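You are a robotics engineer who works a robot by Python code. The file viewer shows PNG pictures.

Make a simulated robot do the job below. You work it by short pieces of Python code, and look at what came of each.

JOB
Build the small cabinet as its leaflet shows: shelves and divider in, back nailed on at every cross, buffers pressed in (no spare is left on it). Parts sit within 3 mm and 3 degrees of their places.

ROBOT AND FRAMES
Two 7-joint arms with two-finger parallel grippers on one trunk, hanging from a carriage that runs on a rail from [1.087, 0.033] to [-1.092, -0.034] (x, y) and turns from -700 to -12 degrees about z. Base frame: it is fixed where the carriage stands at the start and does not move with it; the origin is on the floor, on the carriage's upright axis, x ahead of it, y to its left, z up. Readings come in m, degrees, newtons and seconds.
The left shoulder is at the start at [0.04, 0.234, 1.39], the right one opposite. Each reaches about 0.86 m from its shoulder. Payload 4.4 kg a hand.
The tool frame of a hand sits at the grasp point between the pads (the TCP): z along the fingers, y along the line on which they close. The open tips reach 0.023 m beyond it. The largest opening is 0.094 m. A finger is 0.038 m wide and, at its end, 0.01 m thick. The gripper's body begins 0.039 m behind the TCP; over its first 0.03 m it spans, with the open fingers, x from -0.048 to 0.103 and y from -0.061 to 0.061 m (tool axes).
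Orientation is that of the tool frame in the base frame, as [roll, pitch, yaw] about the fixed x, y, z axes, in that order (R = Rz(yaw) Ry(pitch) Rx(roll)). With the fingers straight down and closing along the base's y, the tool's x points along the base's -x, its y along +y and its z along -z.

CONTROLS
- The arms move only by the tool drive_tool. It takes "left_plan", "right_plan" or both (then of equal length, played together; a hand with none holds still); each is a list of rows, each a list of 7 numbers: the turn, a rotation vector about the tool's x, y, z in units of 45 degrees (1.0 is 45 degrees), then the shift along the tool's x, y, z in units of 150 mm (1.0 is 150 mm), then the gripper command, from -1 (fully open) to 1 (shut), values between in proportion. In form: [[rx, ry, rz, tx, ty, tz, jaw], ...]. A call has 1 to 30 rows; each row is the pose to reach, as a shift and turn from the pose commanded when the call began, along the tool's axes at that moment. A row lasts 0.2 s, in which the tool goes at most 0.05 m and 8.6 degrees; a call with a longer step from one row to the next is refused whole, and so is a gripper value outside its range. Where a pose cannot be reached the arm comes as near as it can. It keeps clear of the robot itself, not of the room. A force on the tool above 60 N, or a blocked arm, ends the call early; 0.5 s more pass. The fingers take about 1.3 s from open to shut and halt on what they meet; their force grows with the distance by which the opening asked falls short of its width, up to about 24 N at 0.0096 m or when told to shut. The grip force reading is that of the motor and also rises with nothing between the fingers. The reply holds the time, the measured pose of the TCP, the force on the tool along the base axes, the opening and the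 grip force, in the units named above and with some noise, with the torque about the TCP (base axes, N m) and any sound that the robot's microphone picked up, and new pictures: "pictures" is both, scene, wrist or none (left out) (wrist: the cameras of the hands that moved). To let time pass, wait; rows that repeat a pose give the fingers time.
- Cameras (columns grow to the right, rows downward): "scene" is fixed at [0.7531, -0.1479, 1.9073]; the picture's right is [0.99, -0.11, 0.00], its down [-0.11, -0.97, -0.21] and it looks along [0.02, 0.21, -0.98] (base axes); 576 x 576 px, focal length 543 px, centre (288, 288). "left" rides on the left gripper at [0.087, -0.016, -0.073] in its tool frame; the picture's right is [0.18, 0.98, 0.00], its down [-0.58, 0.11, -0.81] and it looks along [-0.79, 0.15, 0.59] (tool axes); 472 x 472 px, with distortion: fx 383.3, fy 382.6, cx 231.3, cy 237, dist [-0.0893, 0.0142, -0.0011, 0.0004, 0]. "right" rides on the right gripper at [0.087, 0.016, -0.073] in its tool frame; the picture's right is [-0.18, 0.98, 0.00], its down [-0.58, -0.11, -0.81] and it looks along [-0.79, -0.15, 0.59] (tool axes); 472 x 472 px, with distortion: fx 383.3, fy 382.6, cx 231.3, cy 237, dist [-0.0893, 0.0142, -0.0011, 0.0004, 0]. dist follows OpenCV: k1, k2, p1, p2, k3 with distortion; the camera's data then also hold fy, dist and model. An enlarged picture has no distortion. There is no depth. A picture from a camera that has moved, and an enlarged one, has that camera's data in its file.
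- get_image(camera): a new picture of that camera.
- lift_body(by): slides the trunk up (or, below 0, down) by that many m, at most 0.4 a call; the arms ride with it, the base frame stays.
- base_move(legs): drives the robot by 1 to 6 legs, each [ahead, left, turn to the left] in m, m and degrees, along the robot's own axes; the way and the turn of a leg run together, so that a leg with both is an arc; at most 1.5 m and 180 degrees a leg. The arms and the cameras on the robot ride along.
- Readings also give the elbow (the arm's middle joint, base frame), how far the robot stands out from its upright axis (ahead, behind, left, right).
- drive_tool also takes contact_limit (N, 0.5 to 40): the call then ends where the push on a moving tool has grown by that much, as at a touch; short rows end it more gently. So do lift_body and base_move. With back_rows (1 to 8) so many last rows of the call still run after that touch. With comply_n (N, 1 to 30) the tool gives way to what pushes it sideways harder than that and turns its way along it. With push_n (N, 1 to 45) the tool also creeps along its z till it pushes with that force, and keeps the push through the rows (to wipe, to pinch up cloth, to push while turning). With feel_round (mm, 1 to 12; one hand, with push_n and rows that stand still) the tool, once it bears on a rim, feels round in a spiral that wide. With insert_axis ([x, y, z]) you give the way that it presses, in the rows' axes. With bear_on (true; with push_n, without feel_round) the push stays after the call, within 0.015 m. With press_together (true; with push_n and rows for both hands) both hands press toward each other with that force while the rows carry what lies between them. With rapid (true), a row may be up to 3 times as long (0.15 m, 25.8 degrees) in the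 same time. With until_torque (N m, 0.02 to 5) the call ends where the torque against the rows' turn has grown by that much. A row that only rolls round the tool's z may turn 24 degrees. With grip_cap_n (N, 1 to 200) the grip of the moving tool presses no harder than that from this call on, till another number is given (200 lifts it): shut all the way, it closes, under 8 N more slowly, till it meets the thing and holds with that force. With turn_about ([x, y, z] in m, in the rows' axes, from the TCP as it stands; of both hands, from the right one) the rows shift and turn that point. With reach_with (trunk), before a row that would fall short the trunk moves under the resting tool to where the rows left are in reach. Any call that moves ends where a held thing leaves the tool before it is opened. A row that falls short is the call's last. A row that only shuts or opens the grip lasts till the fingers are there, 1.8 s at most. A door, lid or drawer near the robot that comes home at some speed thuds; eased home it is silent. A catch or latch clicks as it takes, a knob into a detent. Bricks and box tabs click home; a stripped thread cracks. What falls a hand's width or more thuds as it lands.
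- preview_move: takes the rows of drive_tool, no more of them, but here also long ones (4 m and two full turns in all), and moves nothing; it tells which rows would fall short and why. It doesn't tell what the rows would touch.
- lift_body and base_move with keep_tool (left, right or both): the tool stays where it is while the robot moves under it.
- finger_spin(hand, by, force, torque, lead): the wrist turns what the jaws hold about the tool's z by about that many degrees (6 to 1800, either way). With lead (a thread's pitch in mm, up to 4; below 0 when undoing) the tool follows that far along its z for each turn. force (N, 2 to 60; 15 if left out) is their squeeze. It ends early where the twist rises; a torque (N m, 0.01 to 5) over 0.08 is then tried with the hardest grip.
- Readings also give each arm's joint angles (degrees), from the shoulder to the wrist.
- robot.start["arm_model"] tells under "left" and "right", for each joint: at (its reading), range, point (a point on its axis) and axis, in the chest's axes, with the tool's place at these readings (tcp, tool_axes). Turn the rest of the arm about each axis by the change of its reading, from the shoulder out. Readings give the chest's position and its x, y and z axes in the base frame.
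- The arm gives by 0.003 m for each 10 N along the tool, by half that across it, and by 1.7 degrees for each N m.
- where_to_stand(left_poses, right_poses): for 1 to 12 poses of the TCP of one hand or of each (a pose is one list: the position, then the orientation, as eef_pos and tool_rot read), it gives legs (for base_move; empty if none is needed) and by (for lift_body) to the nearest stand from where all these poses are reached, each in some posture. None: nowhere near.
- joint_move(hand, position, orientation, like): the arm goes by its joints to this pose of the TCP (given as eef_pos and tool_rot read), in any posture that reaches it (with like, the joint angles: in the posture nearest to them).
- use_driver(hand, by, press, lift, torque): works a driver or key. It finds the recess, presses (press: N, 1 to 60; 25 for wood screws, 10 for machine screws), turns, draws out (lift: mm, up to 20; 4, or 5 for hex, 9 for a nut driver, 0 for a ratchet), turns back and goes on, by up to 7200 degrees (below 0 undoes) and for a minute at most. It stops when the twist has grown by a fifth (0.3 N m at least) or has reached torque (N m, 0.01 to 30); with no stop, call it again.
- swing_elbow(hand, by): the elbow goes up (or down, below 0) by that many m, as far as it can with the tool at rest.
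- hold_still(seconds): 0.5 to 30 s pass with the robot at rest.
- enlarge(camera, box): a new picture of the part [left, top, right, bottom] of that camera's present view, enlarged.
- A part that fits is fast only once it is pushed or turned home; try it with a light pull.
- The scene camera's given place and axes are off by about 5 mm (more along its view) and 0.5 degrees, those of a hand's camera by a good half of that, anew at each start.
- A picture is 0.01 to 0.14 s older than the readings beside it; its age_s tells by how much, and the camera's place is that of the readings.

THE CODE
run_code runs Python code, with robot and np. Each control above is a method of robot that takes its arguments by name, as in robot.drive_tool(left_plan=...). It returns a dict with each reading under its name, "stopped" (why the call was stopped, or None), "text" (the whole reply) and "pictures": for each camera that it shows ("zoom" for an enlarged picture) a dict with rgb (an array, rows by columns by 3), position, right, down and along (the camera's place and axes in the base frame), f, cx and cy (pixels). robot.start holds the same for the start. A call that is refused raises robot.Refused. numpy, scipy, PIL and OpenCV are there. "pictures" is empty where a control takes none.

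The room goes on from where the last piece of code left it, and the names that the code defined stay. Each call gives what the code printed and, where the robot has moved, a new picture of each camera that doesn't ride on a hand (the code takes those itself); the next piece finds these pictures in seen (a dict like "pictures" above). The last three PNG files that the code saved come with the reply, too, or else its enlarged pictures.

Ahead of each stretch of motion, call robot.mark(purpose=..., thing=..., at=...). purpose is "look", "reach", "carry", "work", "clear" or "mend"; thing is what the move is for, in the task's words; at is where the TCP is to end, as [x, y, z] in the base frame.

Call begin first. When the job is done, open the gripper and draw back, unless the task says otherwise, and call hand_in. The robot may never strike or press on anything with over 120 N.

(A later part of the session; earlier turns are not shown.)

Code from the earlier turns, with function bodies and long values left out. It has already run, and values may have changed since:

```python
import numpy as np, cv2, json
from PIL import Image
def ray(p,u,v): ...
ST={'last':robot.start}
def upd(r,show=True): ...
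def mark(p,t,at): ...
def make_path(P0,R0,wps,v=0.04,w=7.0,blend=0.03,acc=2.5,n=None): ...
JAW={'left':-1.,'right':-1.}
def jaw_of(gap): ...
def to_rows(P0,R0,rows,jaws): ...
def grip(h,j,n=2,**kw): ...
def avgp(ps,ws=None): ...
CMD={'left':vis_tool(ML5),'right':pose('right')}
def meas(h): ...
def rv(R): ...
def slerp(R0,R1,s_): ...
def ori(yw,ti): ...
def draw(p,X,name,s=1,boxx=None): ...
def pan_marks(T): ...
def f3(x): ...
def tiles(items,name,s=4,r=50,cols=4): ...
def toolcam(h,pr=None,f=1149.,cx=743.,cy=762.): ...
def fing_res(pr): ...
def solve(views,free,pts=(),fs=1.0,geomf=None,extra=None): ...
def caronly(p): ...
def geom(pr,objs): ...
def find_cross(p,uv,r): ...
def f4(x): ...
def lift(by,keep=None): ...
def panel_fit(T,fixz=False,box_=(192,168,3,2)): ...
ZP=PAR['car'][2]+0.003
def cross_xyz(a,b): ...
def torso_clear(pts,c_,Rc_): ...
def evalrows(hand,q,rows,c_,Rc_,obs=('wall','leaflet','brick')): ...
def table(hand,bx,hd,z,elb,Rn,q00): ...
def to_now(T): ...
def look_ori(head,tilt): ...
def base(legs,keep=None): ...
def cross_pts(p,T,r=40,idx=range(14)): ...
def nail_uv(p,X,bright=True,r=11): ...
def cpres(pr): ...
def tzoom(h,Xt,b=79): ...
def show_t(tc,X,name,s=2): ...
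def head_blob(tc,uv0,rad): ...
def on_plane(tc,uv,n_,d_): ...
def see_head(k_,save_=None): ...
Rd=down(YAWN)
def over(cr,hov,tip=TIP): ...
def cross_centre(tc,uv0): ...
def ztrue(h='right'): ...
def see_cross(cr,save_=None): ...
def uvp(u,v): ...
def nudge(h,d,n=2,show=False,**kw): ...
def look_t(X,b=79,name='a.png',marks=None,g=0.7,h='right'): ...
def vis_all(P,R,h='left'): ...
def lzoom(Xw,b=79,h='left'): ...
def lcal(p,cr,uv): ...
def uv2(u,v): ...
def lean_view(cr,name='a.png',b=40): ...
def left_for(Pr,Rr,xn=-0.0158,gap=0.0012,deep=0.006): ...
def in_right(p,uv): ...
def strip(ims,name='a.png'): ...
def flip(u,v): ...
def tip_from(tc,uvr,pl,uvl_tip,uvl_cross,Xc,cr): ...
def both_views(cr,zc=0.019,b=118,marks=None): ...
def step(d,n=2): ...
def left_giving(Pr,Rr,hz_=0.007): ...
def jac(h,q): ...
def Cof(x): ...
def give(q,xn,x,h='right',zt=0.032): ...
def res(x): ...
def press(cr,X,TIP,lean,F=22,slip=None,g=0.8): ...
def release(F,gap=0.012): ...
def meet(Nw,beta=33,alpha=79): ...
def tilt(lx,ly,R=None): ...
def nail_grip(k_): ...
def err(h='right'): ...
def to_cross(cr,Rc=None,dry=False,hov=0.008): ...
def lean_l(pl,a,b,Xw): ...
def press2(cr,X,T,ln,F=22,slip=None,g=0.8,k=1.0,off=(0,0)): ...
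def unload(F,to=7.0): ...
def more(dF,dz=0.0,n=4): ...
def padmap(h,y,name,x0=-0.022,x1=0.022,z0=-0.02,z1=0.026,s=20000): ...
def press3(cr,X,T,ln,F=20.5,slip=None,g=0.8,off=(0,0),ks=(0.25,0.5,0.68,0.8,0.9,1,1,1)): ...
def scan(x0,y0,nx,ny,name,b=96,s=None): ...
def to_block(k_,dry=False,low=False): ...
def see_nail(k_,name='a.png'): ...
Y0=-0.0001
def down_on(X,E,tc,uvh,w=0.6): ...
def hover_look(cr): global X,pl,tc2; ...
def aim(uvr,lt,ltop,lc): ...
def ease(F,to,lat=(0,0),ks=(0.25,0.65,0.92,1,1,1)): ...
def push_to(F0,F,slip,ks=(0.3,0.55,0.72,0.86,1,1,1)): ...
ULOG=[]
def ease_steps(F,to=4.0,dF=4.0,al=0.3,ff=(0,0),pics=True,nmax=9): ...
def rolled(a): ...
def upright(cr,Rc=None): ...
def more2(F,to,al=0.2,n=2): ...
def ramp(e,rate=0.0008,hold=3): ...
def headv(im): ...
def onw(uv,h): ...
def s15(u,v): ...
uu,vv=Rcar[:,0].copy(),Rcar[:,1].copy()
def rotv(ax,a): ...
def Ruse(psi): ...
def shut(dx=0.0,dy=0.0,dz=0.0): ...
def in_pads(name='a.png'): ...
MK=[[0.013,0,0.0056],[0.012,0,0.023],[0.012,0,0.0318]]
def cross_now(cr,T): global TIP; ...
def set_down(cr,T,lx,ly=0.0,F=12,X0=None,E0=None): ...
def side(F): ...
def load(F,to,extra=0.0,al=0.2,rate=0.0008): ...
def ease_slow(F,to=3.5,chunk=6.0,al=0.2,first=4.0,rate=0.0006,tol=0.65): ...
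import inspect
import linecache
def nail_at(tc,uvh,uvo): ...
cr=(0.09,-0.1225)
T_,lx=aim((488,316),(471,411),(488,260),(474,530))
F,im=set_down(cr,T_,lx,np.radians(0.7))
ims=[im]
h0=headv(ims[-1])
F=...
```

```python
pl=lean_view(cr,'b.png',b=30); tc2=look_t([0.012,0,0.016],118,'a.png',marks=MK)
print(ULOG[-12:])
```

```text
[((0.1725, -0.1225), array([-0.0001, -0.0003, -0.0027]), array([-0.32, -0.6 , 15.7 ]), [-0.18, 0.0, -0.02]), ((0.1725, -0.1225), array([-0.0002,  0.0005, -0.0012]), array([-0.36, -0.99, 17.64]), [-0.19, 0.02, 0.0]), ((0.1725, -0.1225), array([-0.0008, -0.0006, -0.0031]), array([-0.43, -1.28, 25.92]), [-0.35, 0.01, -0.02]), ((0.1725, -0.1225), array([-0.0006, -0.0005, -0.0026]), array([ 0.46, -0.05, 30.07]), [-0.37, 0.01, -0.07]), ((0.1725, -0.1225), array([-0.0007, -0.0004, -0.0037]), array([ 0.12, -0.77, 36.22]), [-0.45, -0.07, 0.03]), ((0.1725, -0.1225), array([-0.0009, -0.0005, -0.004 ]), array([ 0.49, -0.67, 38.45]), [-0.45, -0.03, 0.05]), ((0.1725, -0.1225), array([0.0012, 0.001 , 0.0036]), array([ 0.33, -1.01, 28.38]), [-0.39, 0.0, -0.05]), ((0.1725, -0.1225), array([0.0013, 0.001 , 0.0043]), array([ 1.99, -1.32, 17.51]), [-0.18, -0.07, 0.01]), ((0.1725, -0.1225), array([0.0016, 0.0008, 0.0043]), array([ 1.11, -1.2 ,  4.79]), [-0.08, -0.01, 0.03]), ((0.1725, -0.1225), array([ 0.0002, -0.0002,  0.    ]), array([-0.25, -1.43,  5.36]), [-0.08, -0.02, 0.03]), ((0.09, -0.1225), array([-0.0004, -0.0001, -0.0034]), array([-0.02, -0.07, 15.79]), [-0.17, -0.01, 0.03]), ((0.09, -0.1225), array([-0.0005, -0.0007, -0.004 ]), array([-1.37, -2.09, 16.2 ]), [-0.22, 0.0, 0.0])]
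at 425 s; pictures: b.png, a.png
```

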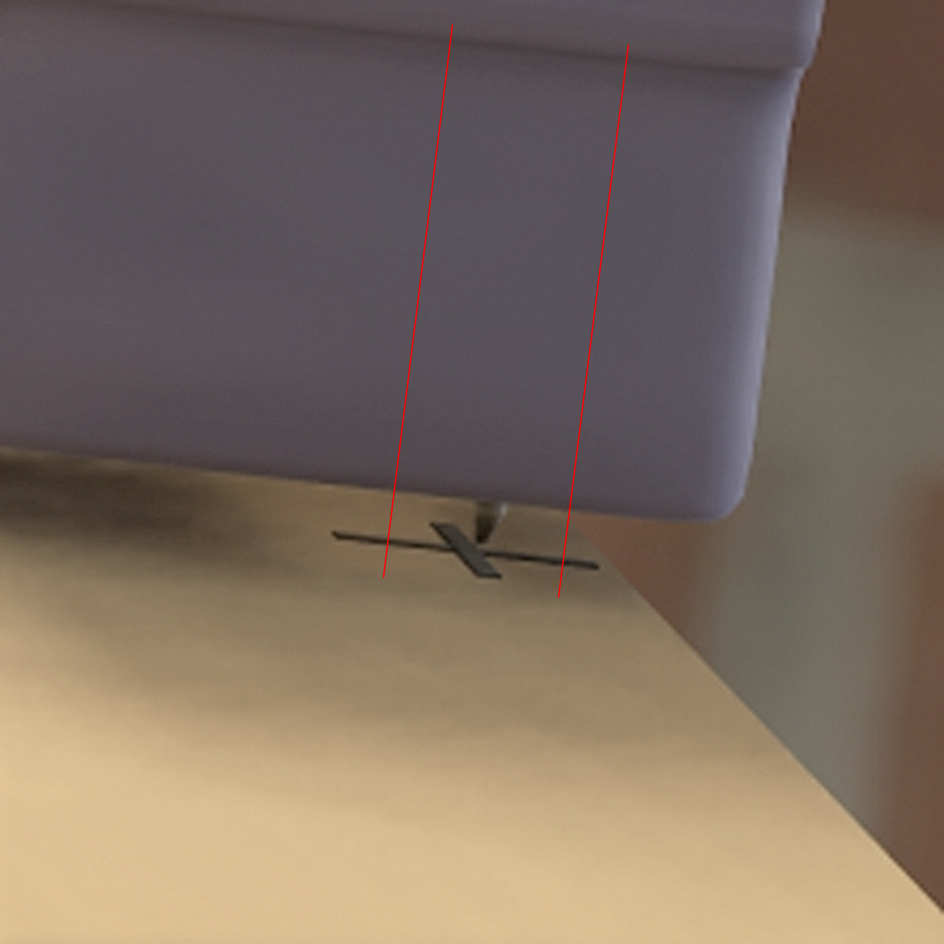

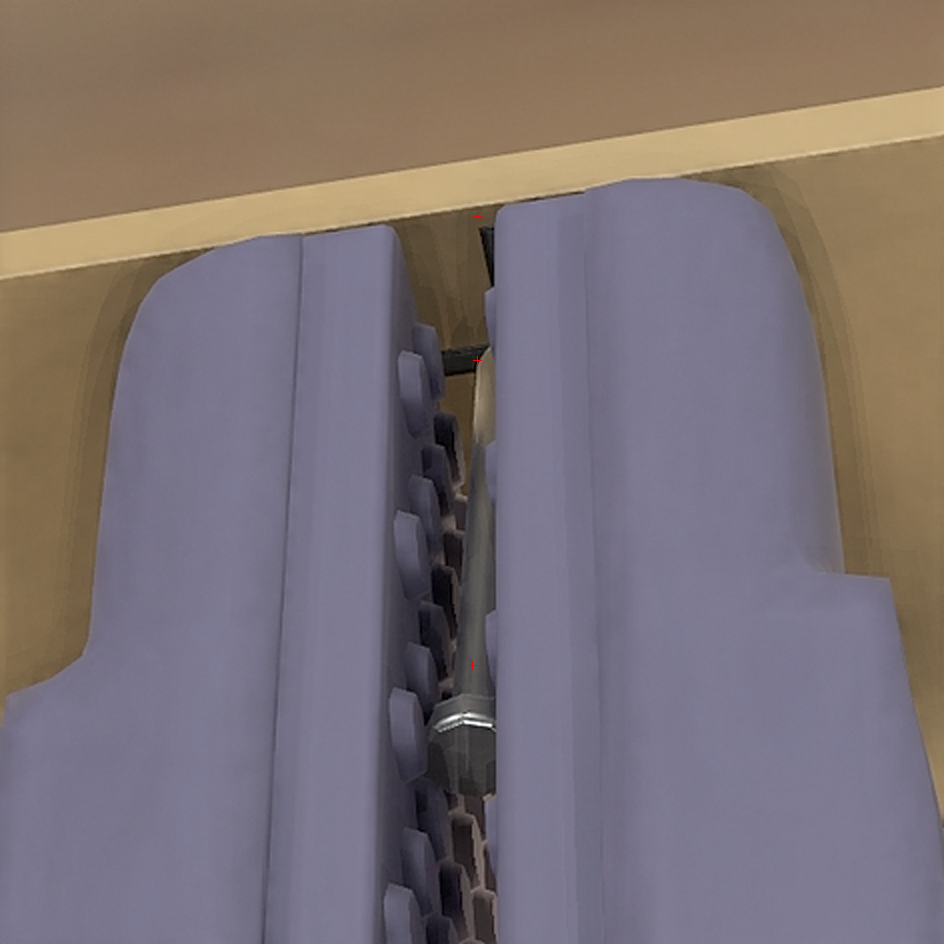

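```python
ks=sorted([k_ for k_ in linecache.cache if k_.startswith('code')],key=lambda s:int(s[4:]))
X1,E1,s,tcx,uvx=cross_now(cr,np.array([0.012,0,0.026])); print('cross',(X1*1000).round(1),s,'err',(E1*1000).round(1))
for z in (-0.001,0.0,0.001):
    print(z,(on_plane(tc2,uv2(467,757),np.array([0,0,1.]),z)*1000).round(1))
for z in (0.025,0.026): print('tip',(on_plane(tc2,uv2(497,340),np.array([0,0,1.]),z)*1000).round(1))
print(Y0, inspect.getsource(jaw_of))
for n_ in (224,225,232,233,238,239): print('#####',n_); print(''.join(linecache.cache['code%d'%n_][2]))
```

```text
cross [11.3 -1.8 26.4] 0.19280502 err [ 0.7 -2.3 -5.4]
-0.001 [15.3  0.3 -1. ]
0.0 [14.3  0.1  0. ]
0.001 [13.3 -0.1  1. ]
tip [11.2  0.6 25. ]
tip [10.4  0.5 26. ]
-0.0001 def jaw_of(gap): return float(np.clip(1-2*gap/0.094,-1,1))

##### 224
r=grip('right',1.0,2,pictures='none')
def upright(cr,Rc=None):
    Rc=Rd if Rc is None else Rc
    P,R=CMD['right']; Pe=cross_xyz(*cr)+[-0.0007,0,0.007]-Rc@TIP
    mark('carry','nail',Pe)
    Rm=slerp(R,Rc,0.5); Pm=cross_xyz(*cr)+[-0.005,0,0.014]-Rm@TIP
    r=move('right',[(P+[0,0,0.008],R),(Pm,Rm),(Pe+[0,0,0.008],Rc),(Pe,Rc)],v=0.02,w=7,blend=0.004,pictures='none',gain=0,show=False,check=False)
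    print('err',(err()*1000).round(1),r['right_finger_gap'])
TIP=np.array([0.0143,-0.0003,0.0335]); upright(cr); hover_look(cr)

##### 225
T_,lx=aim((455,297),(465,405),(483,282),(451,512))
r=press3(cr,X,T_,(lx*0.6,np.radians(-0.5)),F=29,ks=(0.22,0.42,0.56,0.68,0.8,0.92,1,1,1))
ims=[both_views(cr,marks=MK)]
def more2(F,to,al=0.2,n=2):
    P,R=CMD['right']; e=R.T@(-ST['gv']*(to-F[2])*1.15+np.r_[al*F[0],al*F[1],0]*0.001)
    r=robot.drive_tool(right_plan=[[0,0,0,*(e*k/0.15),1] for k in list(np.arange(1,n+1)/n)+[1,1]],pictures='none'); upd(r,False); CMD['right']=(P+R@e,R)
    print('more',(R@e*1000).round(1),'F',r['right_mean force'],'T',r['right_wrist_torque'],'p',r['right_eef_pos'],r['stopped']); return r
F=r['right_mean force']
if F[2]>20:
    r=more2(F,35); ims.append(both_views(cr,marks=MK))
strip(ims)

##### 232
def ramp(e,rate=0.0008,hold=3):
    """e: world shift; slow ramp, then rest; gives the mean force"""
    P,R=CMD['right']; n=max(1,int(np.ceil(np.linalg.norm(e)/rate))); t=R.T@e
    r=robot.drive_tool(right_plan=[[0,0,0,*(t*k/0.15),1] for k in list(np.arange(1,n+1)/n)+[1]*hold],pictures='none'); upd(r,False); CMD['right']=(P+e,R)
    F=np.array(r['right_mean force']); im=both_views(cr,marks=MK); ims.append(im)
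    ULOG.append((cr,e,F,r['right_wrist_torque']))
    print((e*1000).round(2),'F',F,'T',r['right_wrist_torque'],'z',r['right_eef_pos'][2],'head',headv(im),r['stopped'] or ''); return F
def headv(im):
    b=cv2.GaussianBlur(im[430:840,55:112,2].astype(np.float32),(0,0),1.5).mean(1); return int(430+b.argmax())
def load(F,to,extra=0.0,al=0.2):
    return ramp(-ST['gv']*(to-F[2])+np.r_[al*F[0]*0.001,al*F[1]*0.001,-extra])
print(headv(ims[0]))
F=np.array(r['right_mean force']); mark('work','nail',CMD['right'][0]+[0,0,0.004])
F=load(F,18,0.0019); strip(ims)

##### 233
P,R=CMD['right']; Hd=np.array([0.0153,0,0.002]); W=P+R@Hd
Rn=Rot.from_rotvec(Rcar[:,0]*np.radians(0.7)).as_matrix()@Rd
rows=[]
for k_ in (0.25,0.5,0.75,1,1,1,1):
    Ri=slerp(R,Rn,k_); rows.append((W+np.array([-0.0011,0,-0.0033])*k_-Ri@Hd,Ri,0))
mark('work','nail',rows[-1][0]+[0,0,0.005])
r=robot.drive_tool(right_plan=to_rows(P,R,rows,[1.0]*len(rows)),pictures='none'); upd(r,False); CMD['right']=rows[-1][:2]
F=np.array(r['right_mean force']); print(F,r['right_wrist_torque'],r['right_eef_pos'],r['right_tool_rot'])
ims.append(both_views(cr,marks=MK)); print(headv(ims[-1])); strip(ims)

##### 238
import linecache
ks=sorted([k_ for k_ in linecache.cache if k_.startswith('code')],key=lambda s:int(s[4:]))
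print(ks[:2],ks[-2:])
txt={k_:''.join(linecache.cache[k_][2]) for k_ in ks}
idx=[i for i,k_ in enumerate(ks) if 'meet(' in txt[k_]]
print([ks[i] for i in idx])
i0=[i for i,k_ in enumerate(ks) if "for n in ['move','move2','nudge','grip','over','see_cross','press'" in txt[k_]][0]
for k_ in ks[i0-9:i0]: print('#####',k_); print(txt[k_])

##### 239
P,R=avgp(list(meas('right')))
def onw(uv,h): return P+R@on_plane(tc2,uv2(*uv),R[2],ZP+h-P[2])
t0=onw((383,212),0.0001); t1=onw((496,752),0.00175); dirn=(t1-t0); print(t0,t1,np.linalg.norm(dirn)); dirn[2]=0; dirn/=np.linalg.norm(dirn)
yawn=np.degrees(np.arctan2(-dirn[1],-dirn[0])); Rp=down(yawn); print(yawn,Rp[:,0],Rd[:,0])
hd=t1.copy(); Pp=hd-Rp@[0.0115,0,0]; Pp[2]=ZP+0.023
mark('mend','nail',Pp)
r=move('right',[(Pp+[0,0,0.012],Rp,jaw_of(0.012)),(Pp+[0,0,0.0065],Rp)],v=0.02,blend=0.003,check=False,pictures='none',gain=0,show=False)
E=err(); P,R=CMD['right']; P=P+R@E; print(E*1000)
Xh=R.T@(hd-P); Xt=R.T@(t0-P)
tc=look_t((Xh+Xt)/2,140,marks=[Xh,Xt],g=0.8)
at 425 s; pictures: 1646_zoom.png
```

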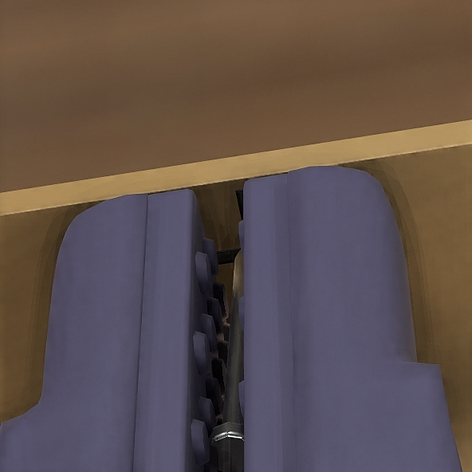

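```python
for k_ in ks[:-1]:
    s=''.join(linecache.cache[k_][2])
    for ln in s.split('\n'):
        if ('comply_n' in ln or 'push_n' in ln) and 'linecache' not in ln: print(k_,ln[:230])
print()
for c_,e_,F_,T__ in ULOG: print(c_,(np.array(e_)*1000).round(2),F_,T__)
```

```text
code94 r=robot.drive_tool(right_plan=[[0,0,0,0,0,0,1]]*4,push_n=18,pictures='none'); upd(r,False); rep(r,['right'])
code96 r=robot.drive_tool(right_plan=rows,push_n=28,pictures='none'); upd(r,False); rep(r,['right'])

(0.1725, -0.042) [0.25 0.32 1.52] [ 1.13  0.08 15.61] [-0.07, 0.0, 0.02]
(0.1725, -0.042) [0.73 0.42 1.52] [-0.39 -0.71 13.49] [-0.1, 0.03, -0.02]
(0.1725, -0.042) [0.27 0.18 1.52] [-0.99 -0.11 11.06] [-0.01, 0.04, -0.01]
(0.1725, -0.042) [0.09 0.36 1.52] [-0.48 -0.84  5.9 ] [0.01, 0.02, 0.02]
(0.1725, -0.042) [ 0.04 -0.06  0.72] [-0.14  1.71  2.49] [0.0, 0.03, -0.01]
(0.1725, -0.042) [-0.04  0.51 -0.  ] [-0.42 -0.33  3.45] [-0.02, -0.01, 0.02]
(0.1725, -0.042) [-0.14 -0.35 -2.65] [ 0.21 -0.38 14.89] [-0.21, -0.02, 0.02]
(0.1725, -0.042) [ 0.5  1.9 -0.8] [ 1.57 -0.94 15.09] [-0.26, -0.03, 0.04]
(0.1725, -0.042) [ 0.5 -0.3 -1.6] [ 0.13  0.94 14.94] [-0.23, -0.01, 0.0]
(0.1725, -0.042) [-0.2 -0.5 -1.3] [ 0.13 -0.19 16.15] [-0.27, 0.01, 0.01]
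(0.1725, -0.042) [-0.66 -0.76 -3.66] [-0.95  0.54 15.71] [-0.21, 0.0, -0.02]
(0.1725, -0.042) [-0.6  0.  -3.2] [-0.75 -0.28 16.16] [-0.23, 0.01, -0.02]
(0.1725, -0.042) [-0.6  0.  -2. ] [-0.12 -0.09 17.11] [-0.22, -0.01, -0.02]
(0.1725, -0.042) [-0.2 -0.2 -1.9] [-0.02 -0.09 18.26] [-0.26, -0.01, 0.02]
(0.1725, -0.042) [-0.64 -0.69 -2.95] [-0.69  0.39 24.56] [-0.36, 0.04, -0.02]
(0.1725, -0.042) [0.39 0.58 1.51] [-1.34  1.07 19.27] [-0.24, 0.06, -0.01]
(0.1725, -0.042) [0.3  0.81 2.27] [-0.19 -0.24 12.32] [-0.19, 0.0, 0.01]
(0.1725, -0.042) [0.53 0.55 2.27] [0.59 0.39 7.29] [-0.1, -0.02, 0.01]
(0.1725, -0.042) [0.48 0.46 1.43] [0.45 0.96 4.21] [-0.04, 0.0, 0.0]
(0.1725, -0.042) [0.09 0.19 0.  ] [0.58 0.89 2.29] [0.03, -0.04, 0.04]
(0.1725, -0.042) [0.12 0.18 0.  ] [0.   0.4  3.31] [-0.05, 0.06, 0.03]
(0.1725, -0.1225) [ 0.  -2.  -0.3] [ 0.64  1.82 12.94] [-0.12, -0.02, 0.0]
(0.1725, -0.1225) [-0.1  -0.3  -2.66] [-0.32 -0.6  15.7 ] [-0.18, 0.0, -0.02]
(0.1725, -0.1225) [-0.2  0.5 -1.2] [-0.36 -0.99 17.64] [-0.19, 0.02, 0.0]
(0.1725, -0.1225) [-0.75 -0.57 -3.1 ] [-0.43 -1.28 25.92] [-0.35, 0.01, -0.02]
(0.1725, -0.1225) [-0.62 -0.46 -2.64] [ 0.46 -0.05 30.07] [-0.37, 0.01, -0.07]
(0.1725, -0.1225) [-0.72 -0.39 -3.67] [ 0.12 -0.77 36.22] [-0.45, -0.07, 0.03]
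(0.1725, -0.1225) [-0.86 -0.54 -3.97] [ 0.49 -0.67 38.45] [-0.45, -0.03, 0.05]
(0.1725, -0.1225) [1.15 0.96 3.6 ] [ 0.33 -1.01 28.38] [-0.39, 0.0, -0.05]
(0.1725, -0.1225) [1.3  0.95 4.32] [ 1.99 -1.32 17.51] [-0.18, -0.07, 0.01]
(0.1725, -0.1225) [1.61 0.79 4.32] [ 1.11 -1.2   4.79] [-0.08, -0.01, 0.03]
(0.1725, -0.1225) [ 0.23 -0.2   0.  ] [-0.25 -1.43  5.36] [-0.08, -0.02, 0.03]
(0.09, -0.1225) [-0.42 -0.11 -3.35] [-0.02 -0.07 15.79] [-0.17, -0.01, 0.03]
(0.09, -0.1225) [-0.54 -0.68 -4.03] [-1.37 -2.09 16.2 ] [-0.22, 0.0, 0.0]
at 425 s; pictures: none, as the robot has not moved
```

```python
Pm=np.mean([x[0] for x in meas('right')],0); P,R=CMD['right']
R27=rotv(vv,22)@rotv(uu,-6.5)@Rd
Tn=np.array([0.0103,-0.001,0.0345]); spot=cross_xyz(*cr)+vv*0.018
P27=spot-R27@Tn
print('corner clearance',min((P27+R27@[x,y,0.024])[2]-ZP for x in(-.019,.019) for y in (-.0125,.0125)))
mark('mend','nail',P27)
rows=[(P+[0.0008,0.0008,0.004],R,0),(Pm+[0,0,0.004],R,0)]+make_path(Pm+[0,0,0.004],R,[(Pm+[0,0.002,0.011],R),(P27+[0,0,0.005],R27),(P27,R27)],0.02,7,0.004)
r=robot.drive_tool(right_plan=to_rows(P,R,rows,[1.0]*len(rows)),pictures='none'); upd(r,False); CMD['right']=rows[-1][:2]
print('err',(err()*1000).round(1),r['right_contact_force'],r['stopped'])
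tc2=look_t([0.012,0,0.016],118,'a.png',marks=MK); p=lzoom(spot+[0,0,0.008],50); Image.fromarray(p['rgb'][::-1,::-1]).save('b.png')
```

```text
corner clearance 0.0022895716018959122
err [ 0.1 -0.3 -0.9] [0.9, 0.5, -0.6] None
at 427 s; pictures: scene, a.png, b.png
```

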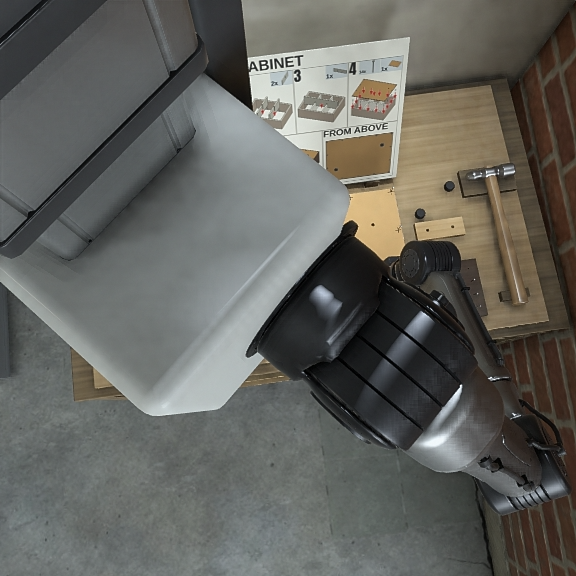

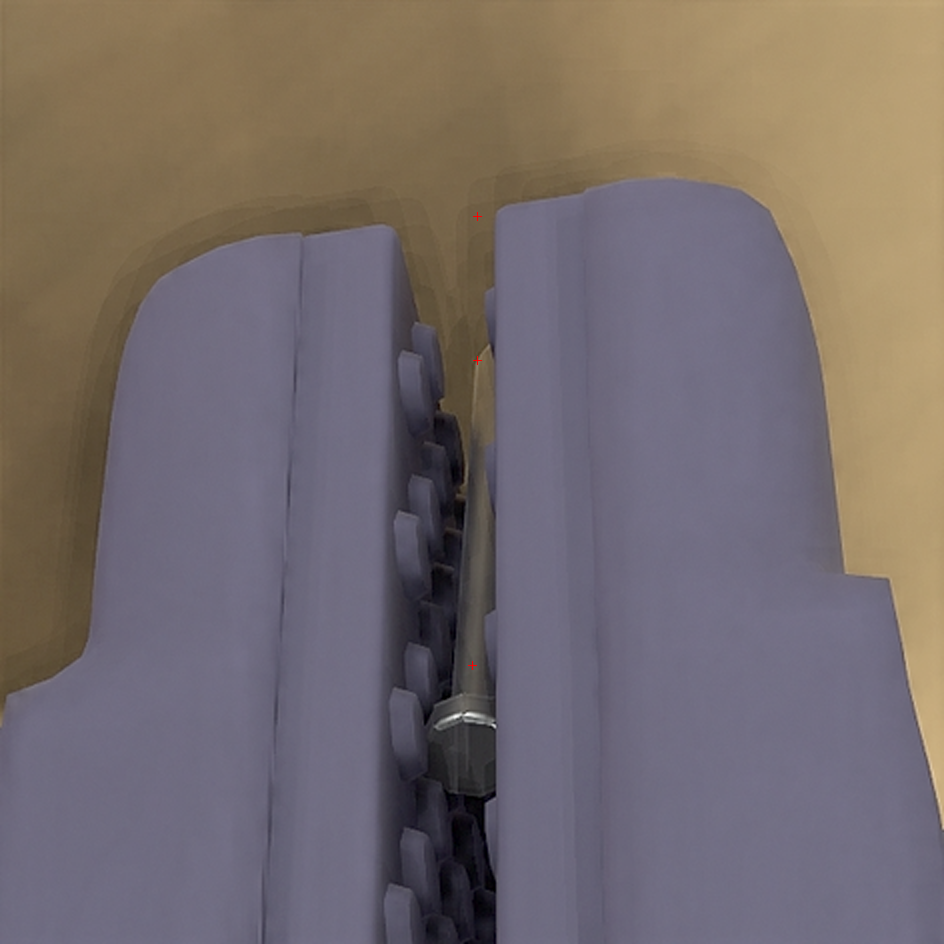

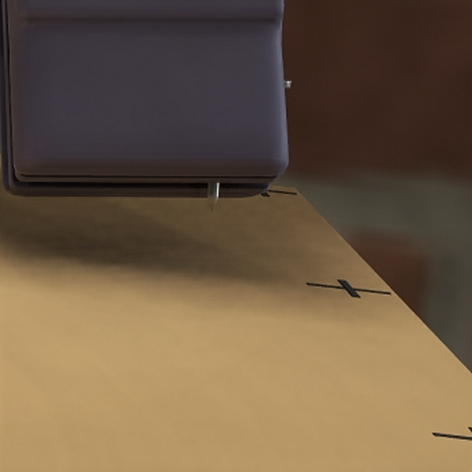

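```python
P,R=CMD['right']; d=R.T@np.array([0,0,-0.0014])
r=robot.drive_tool(right_plan=[[0,0,0,*(d/0.15),1]]*2+[[0,0,0,*(d/0.15),jaw_of(0.0052)]],pictures='none'); upd(r,False); CMD['right']=(P+R@d,R); JAW['right']=jaw_of(0.0052)
print(r['right_finger_gap'],r['right_contact_force'],(err()*1000).round(1))
tc2=look_t([0.012,0,0.024],118,'a.png',marks=MK); p=lzoom(spot+[0,0,0.008],40); Image.fromarray(p['rgb'][::-1,::-1]).save('b.png')
```

```text
0.0044 [0.1, 0.2, 0.1] [-0.5  0.1 -0.2]
at 428 s; pictures: scene, a.png, b.png
```

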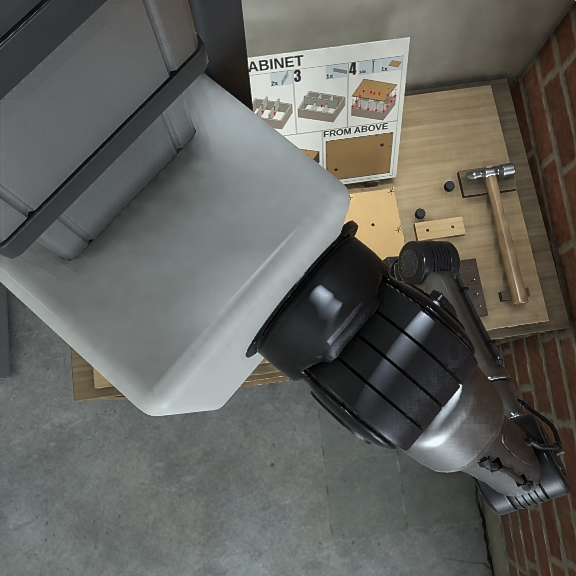

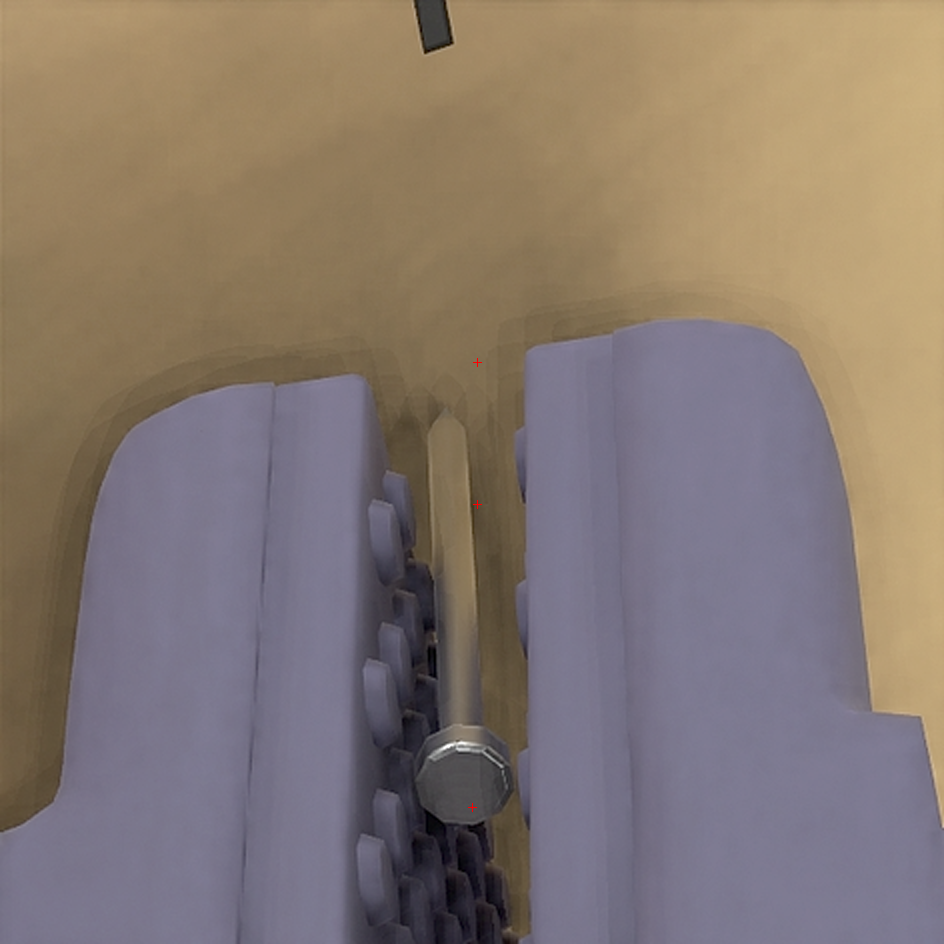

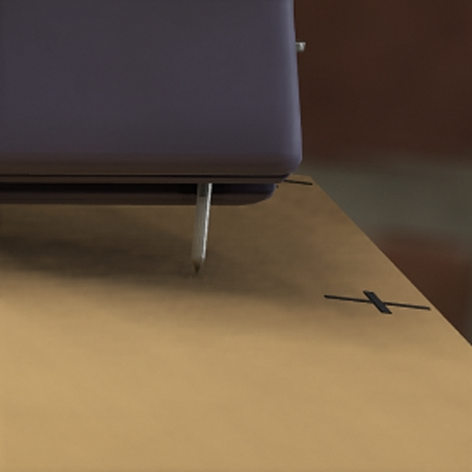

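```python
def nail_pose(tc,uvt,uvh):
    Pa,Ra=avgp(list(meas('right')))
    for dz in (-0.0007,0,0.0007):
        t=on_plane(tc,uv2(*uvt),Ra[2],ZP+dz-Pa[2]); o,d=ray(tc,*uv2(*uvh)); d=d/np.linalg.norm(d)
        b=(t-o)@d; s=b-np.sqrt(max(0,0.0262**2-(np.linalg.norm(t-o)**2-b*b))); print('tip',(t*1000).round(1),'head',((o+s*d)*1000).round(1))
nail_pose(tc2,(445,405),(464,783))
```

```text
tip [ 9.  -1.9 33.4] head [12.5 -0.4  7.4]
tip [ 9.5 -1.8 32.7] head [13.1 -0.3  6.8]
tip [10.  -1.7 32. ] head [13.7 -0.1  6.1]
at 428 s; pictures: none, as the robot has not moved
```

```python
r=grip('right',1.0,2,pictures='none')
TIP=np.array([0.0097,-0.0005,0.033]); upright(cr); hover_look(cr)
```

```text
t=428.9 stopped=None base=[0.6417, 0.0219, 42.7] chest_z=1.49
 right: p=[0.9413, 0.0236, 0.9151] rot=[158.1, -5.9, -85.8] F=[0.0, -0.4, 0.0] T=[0.03, 0.0, 0.02] gap=0.002 grip=23.7 q=[8.1, 41.7, -59.8, 102.1, 51.6, -76.3, -2.1] elb=[1.0248, -0.2544, 1.2002]
 extra: {'left_mean force': [0.1, 0.14, -0.12], 'right_mean force': [0.14, -0.17, 0.03], "right joints allow a turn about the tool's z of": [230.0, -180.0]}
err [-0.3 -1.1  1. ] 0.002
cross in tool [11.3  1.1 39.3] expected [ 9.7 -1.2 39.3] score 0.79
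at 431 s; pictures: scene, b.png, a.png
```

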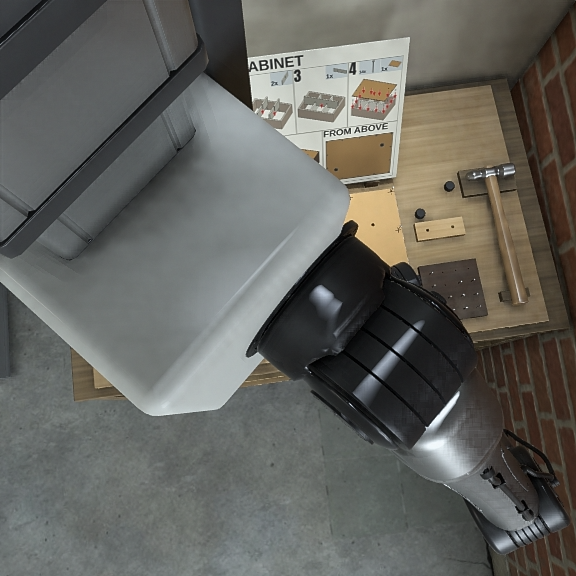

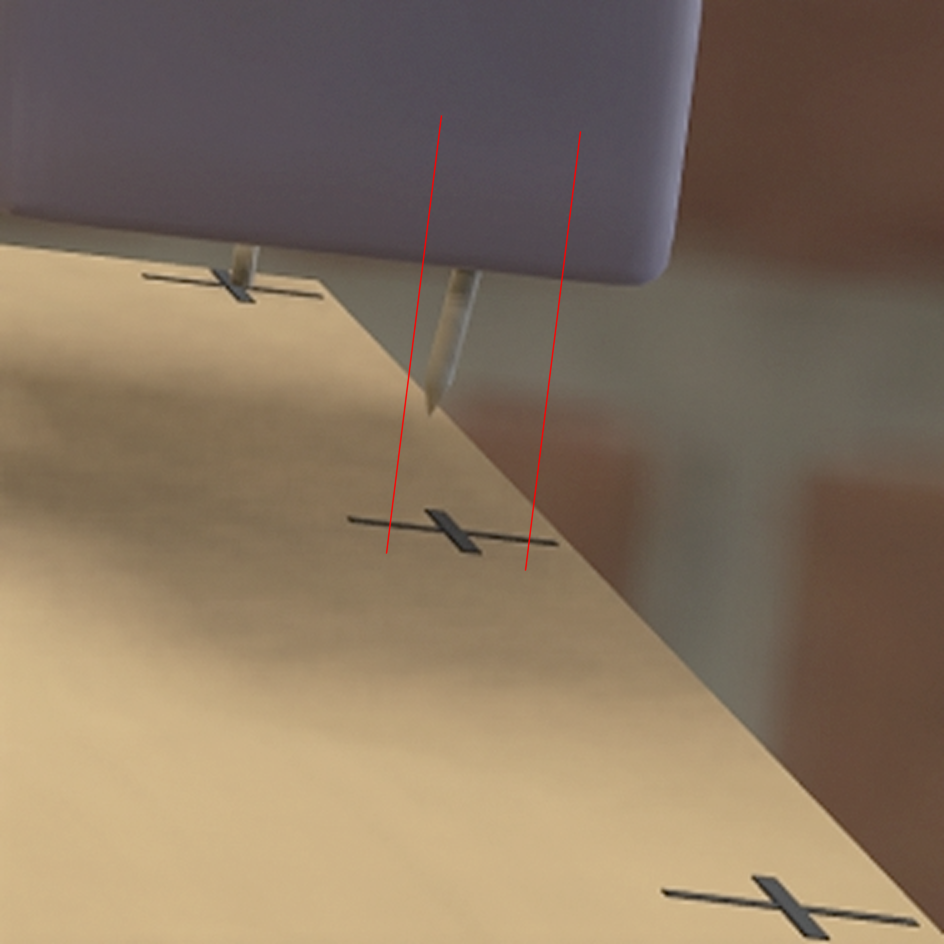

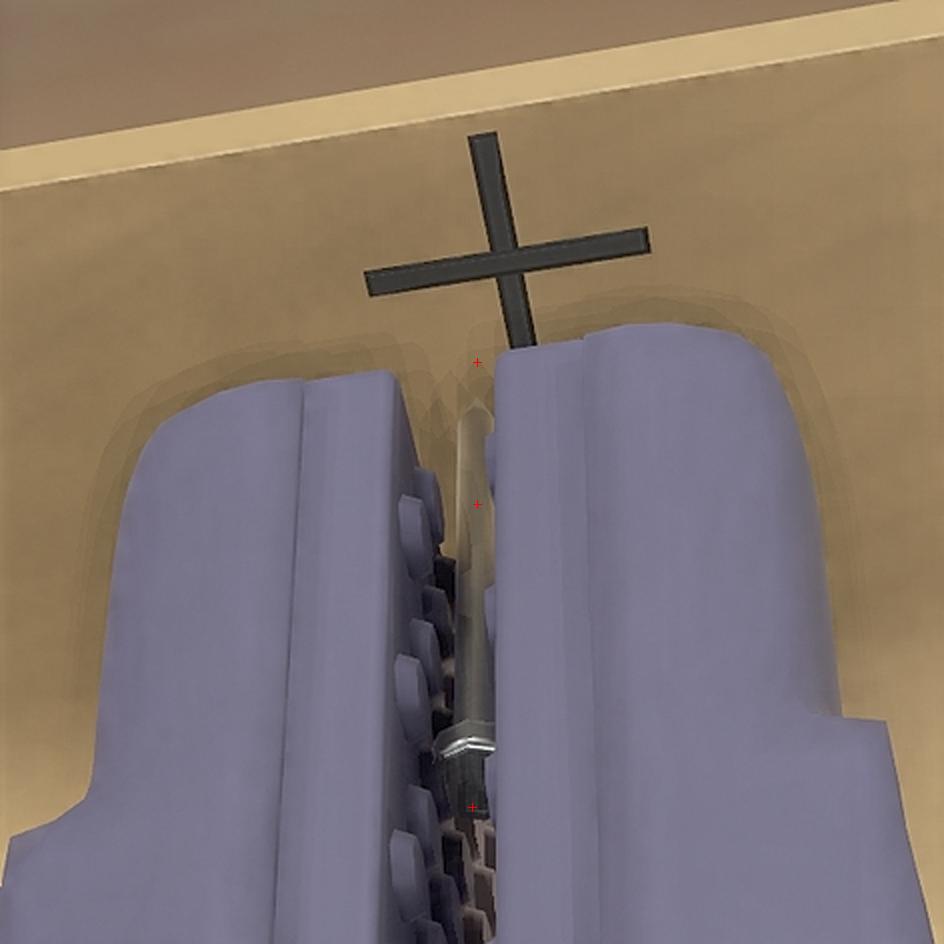

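```python
T_,lx=aim((476,396),(429,417),(465,270),(453,531))
F,im=set_down(cr,T_,lx*0.95,np.radians(-0.5),F=11); ims=[im]; strip(ims); pl=lean_view(cr,'b.png',30)
```

```text
tip [ 9.42 -0.53 33.05] cross [11.26  1.11 39.28] lean -6.5
near: cross-tip [0.8 1.6 3.1] err [-1.2 -1.1 -0.3] 0.64 [-0.2, -0.4, 0.2]
down F [ 0.49 -2.    9.6 ] gv [0.05 0.07 0.35] head 577
at 433 s; pictures: scene, a.png, b.png
```

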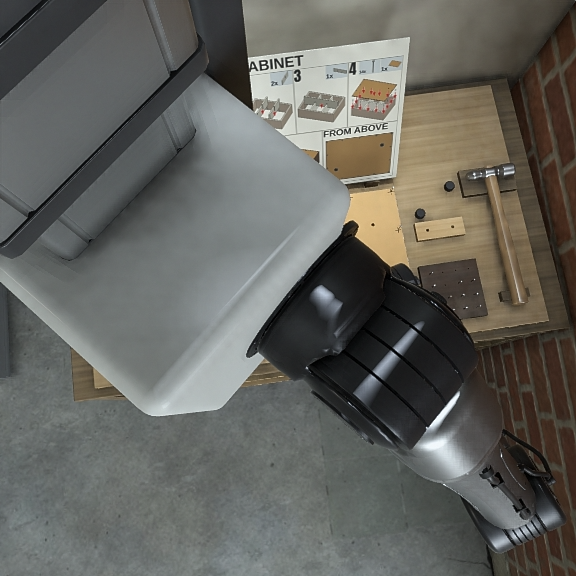

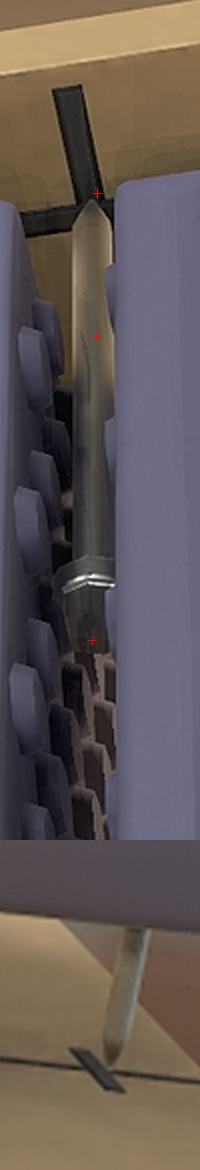

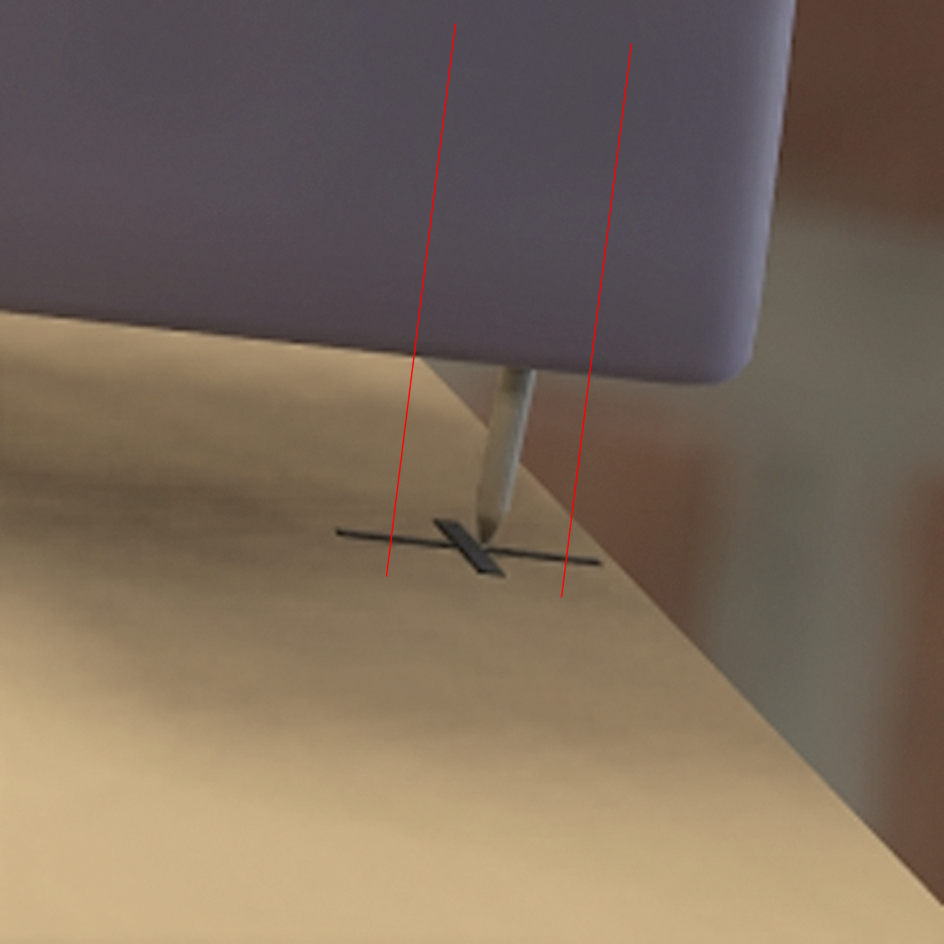

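```python
F=ramp(np.array([-0.0002,0.0006,-0.0015])); strip(ims); pl=lean_view(cr,'b.png',30)
```

```text
[-0.2  0.6 -1.5] F [ 0.18 -1.67 12.01] T [-0.18, -0.06, 0.03] z 0.9187 head 577
at 434 s; pictures: scene, a.png, b.png
```

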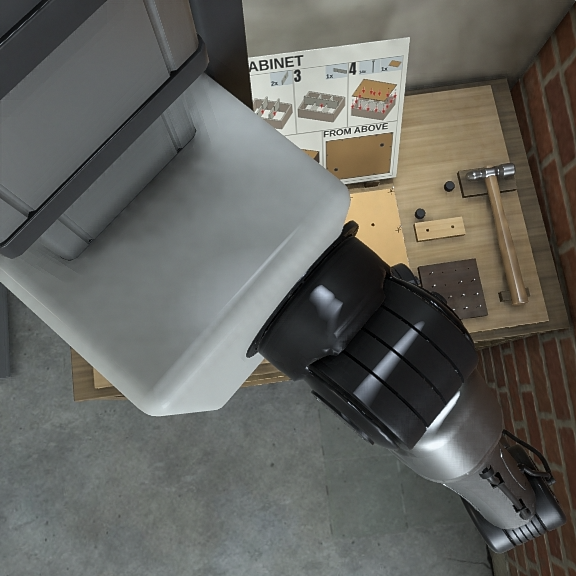

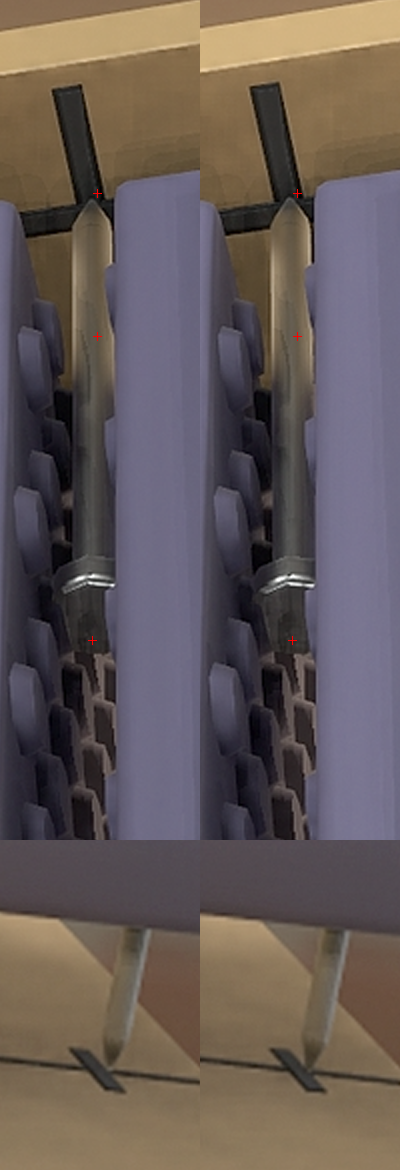

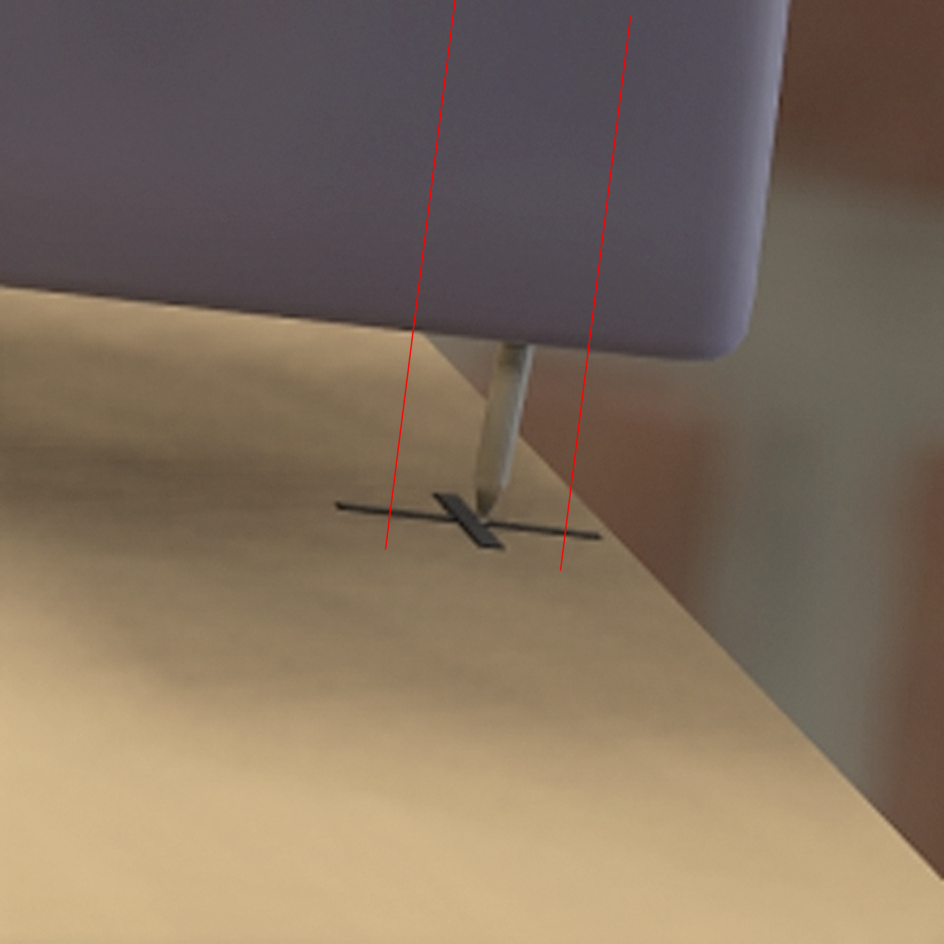

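```python
F=ramp(np.array([-0.0002,0.0008,-0.0013])); strip(ims); pl=lean_view(cr,'b.png',30)
```

```text
[-0.2  0.8 -1.3] F [ 0.96 -1.14 13.94] T [-0.21, -0.01, 0.0] z 0.9177 head 586
at 435 s; pictures: scene, a.png, b.png
```

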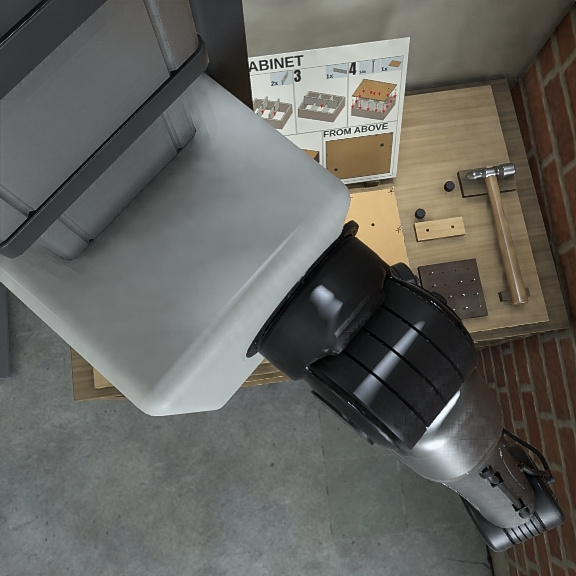

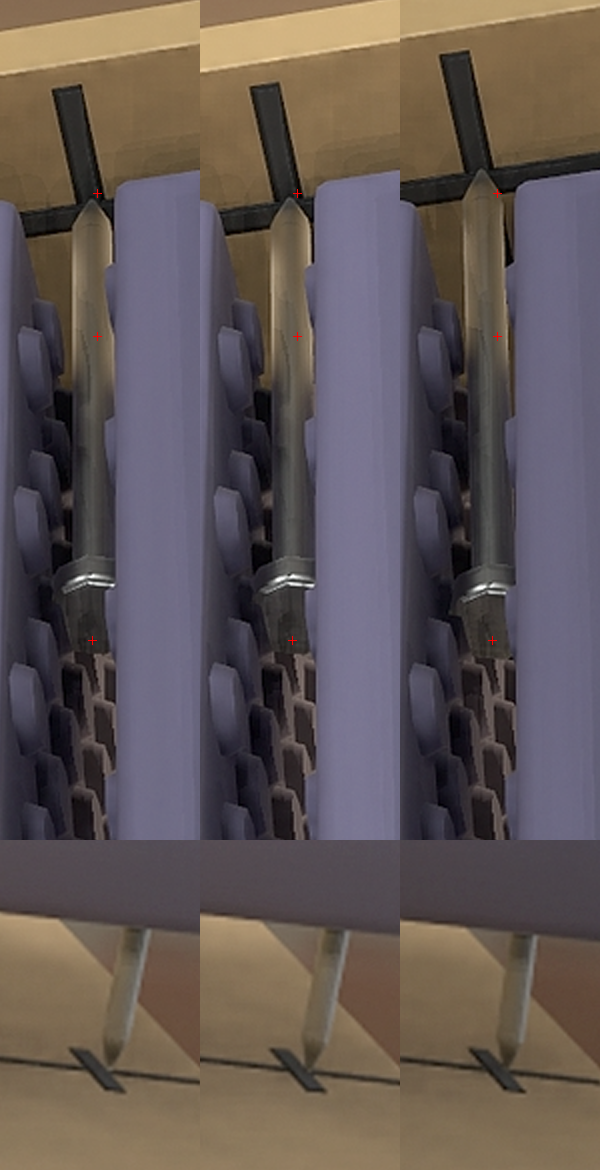

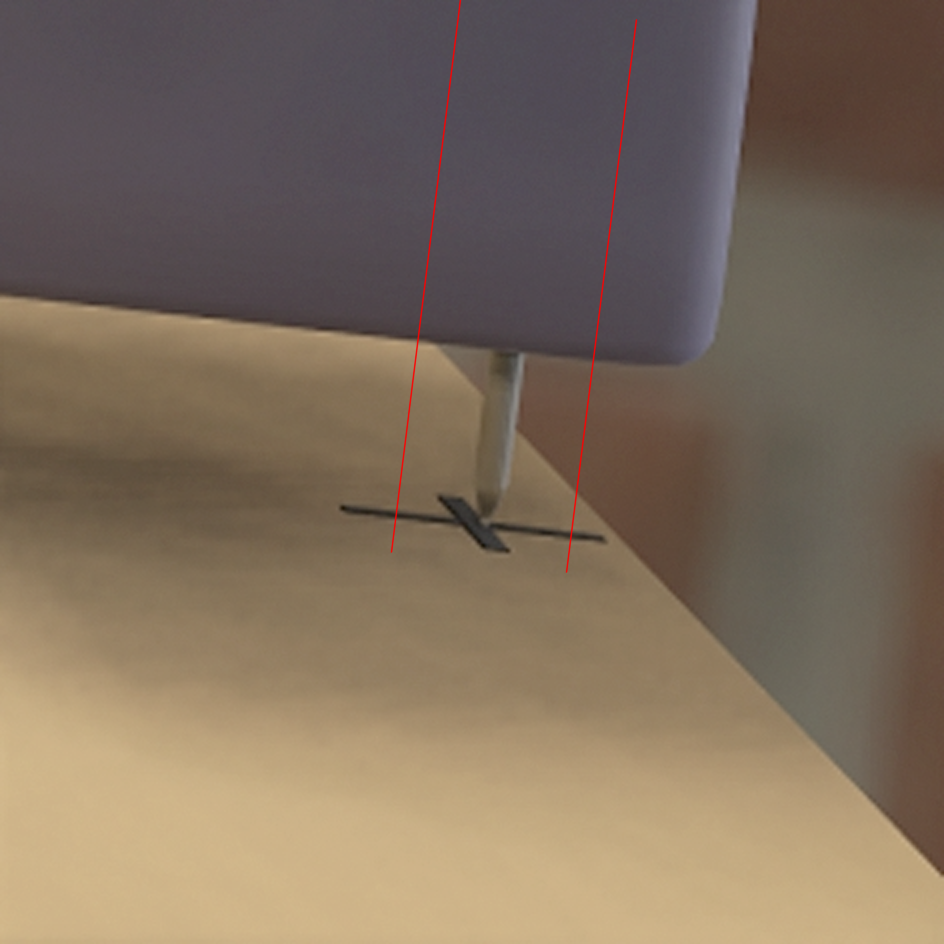

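```python
LEAN=np.array([0.0,0.0])
F=ramp(np.array([0.0000,-0.0003,-0.0017]),rate=0.0006)
if np.hypot(*side(F))<1.3 and F[2]<19: F=ramp(np.r_[np.array([-0.00025,0.0])+0.2*side(F)*0.001,-0.0015],rate=0.0006)
strip(ims[2:])
```

```text
[ 0.  -0.3 -1.7] F [ 1.69  0.19 15.11] T [-0.18, -0.08, 0.02] z 0.9165 head 623
at 437 s; pictures: scene, a.png
```

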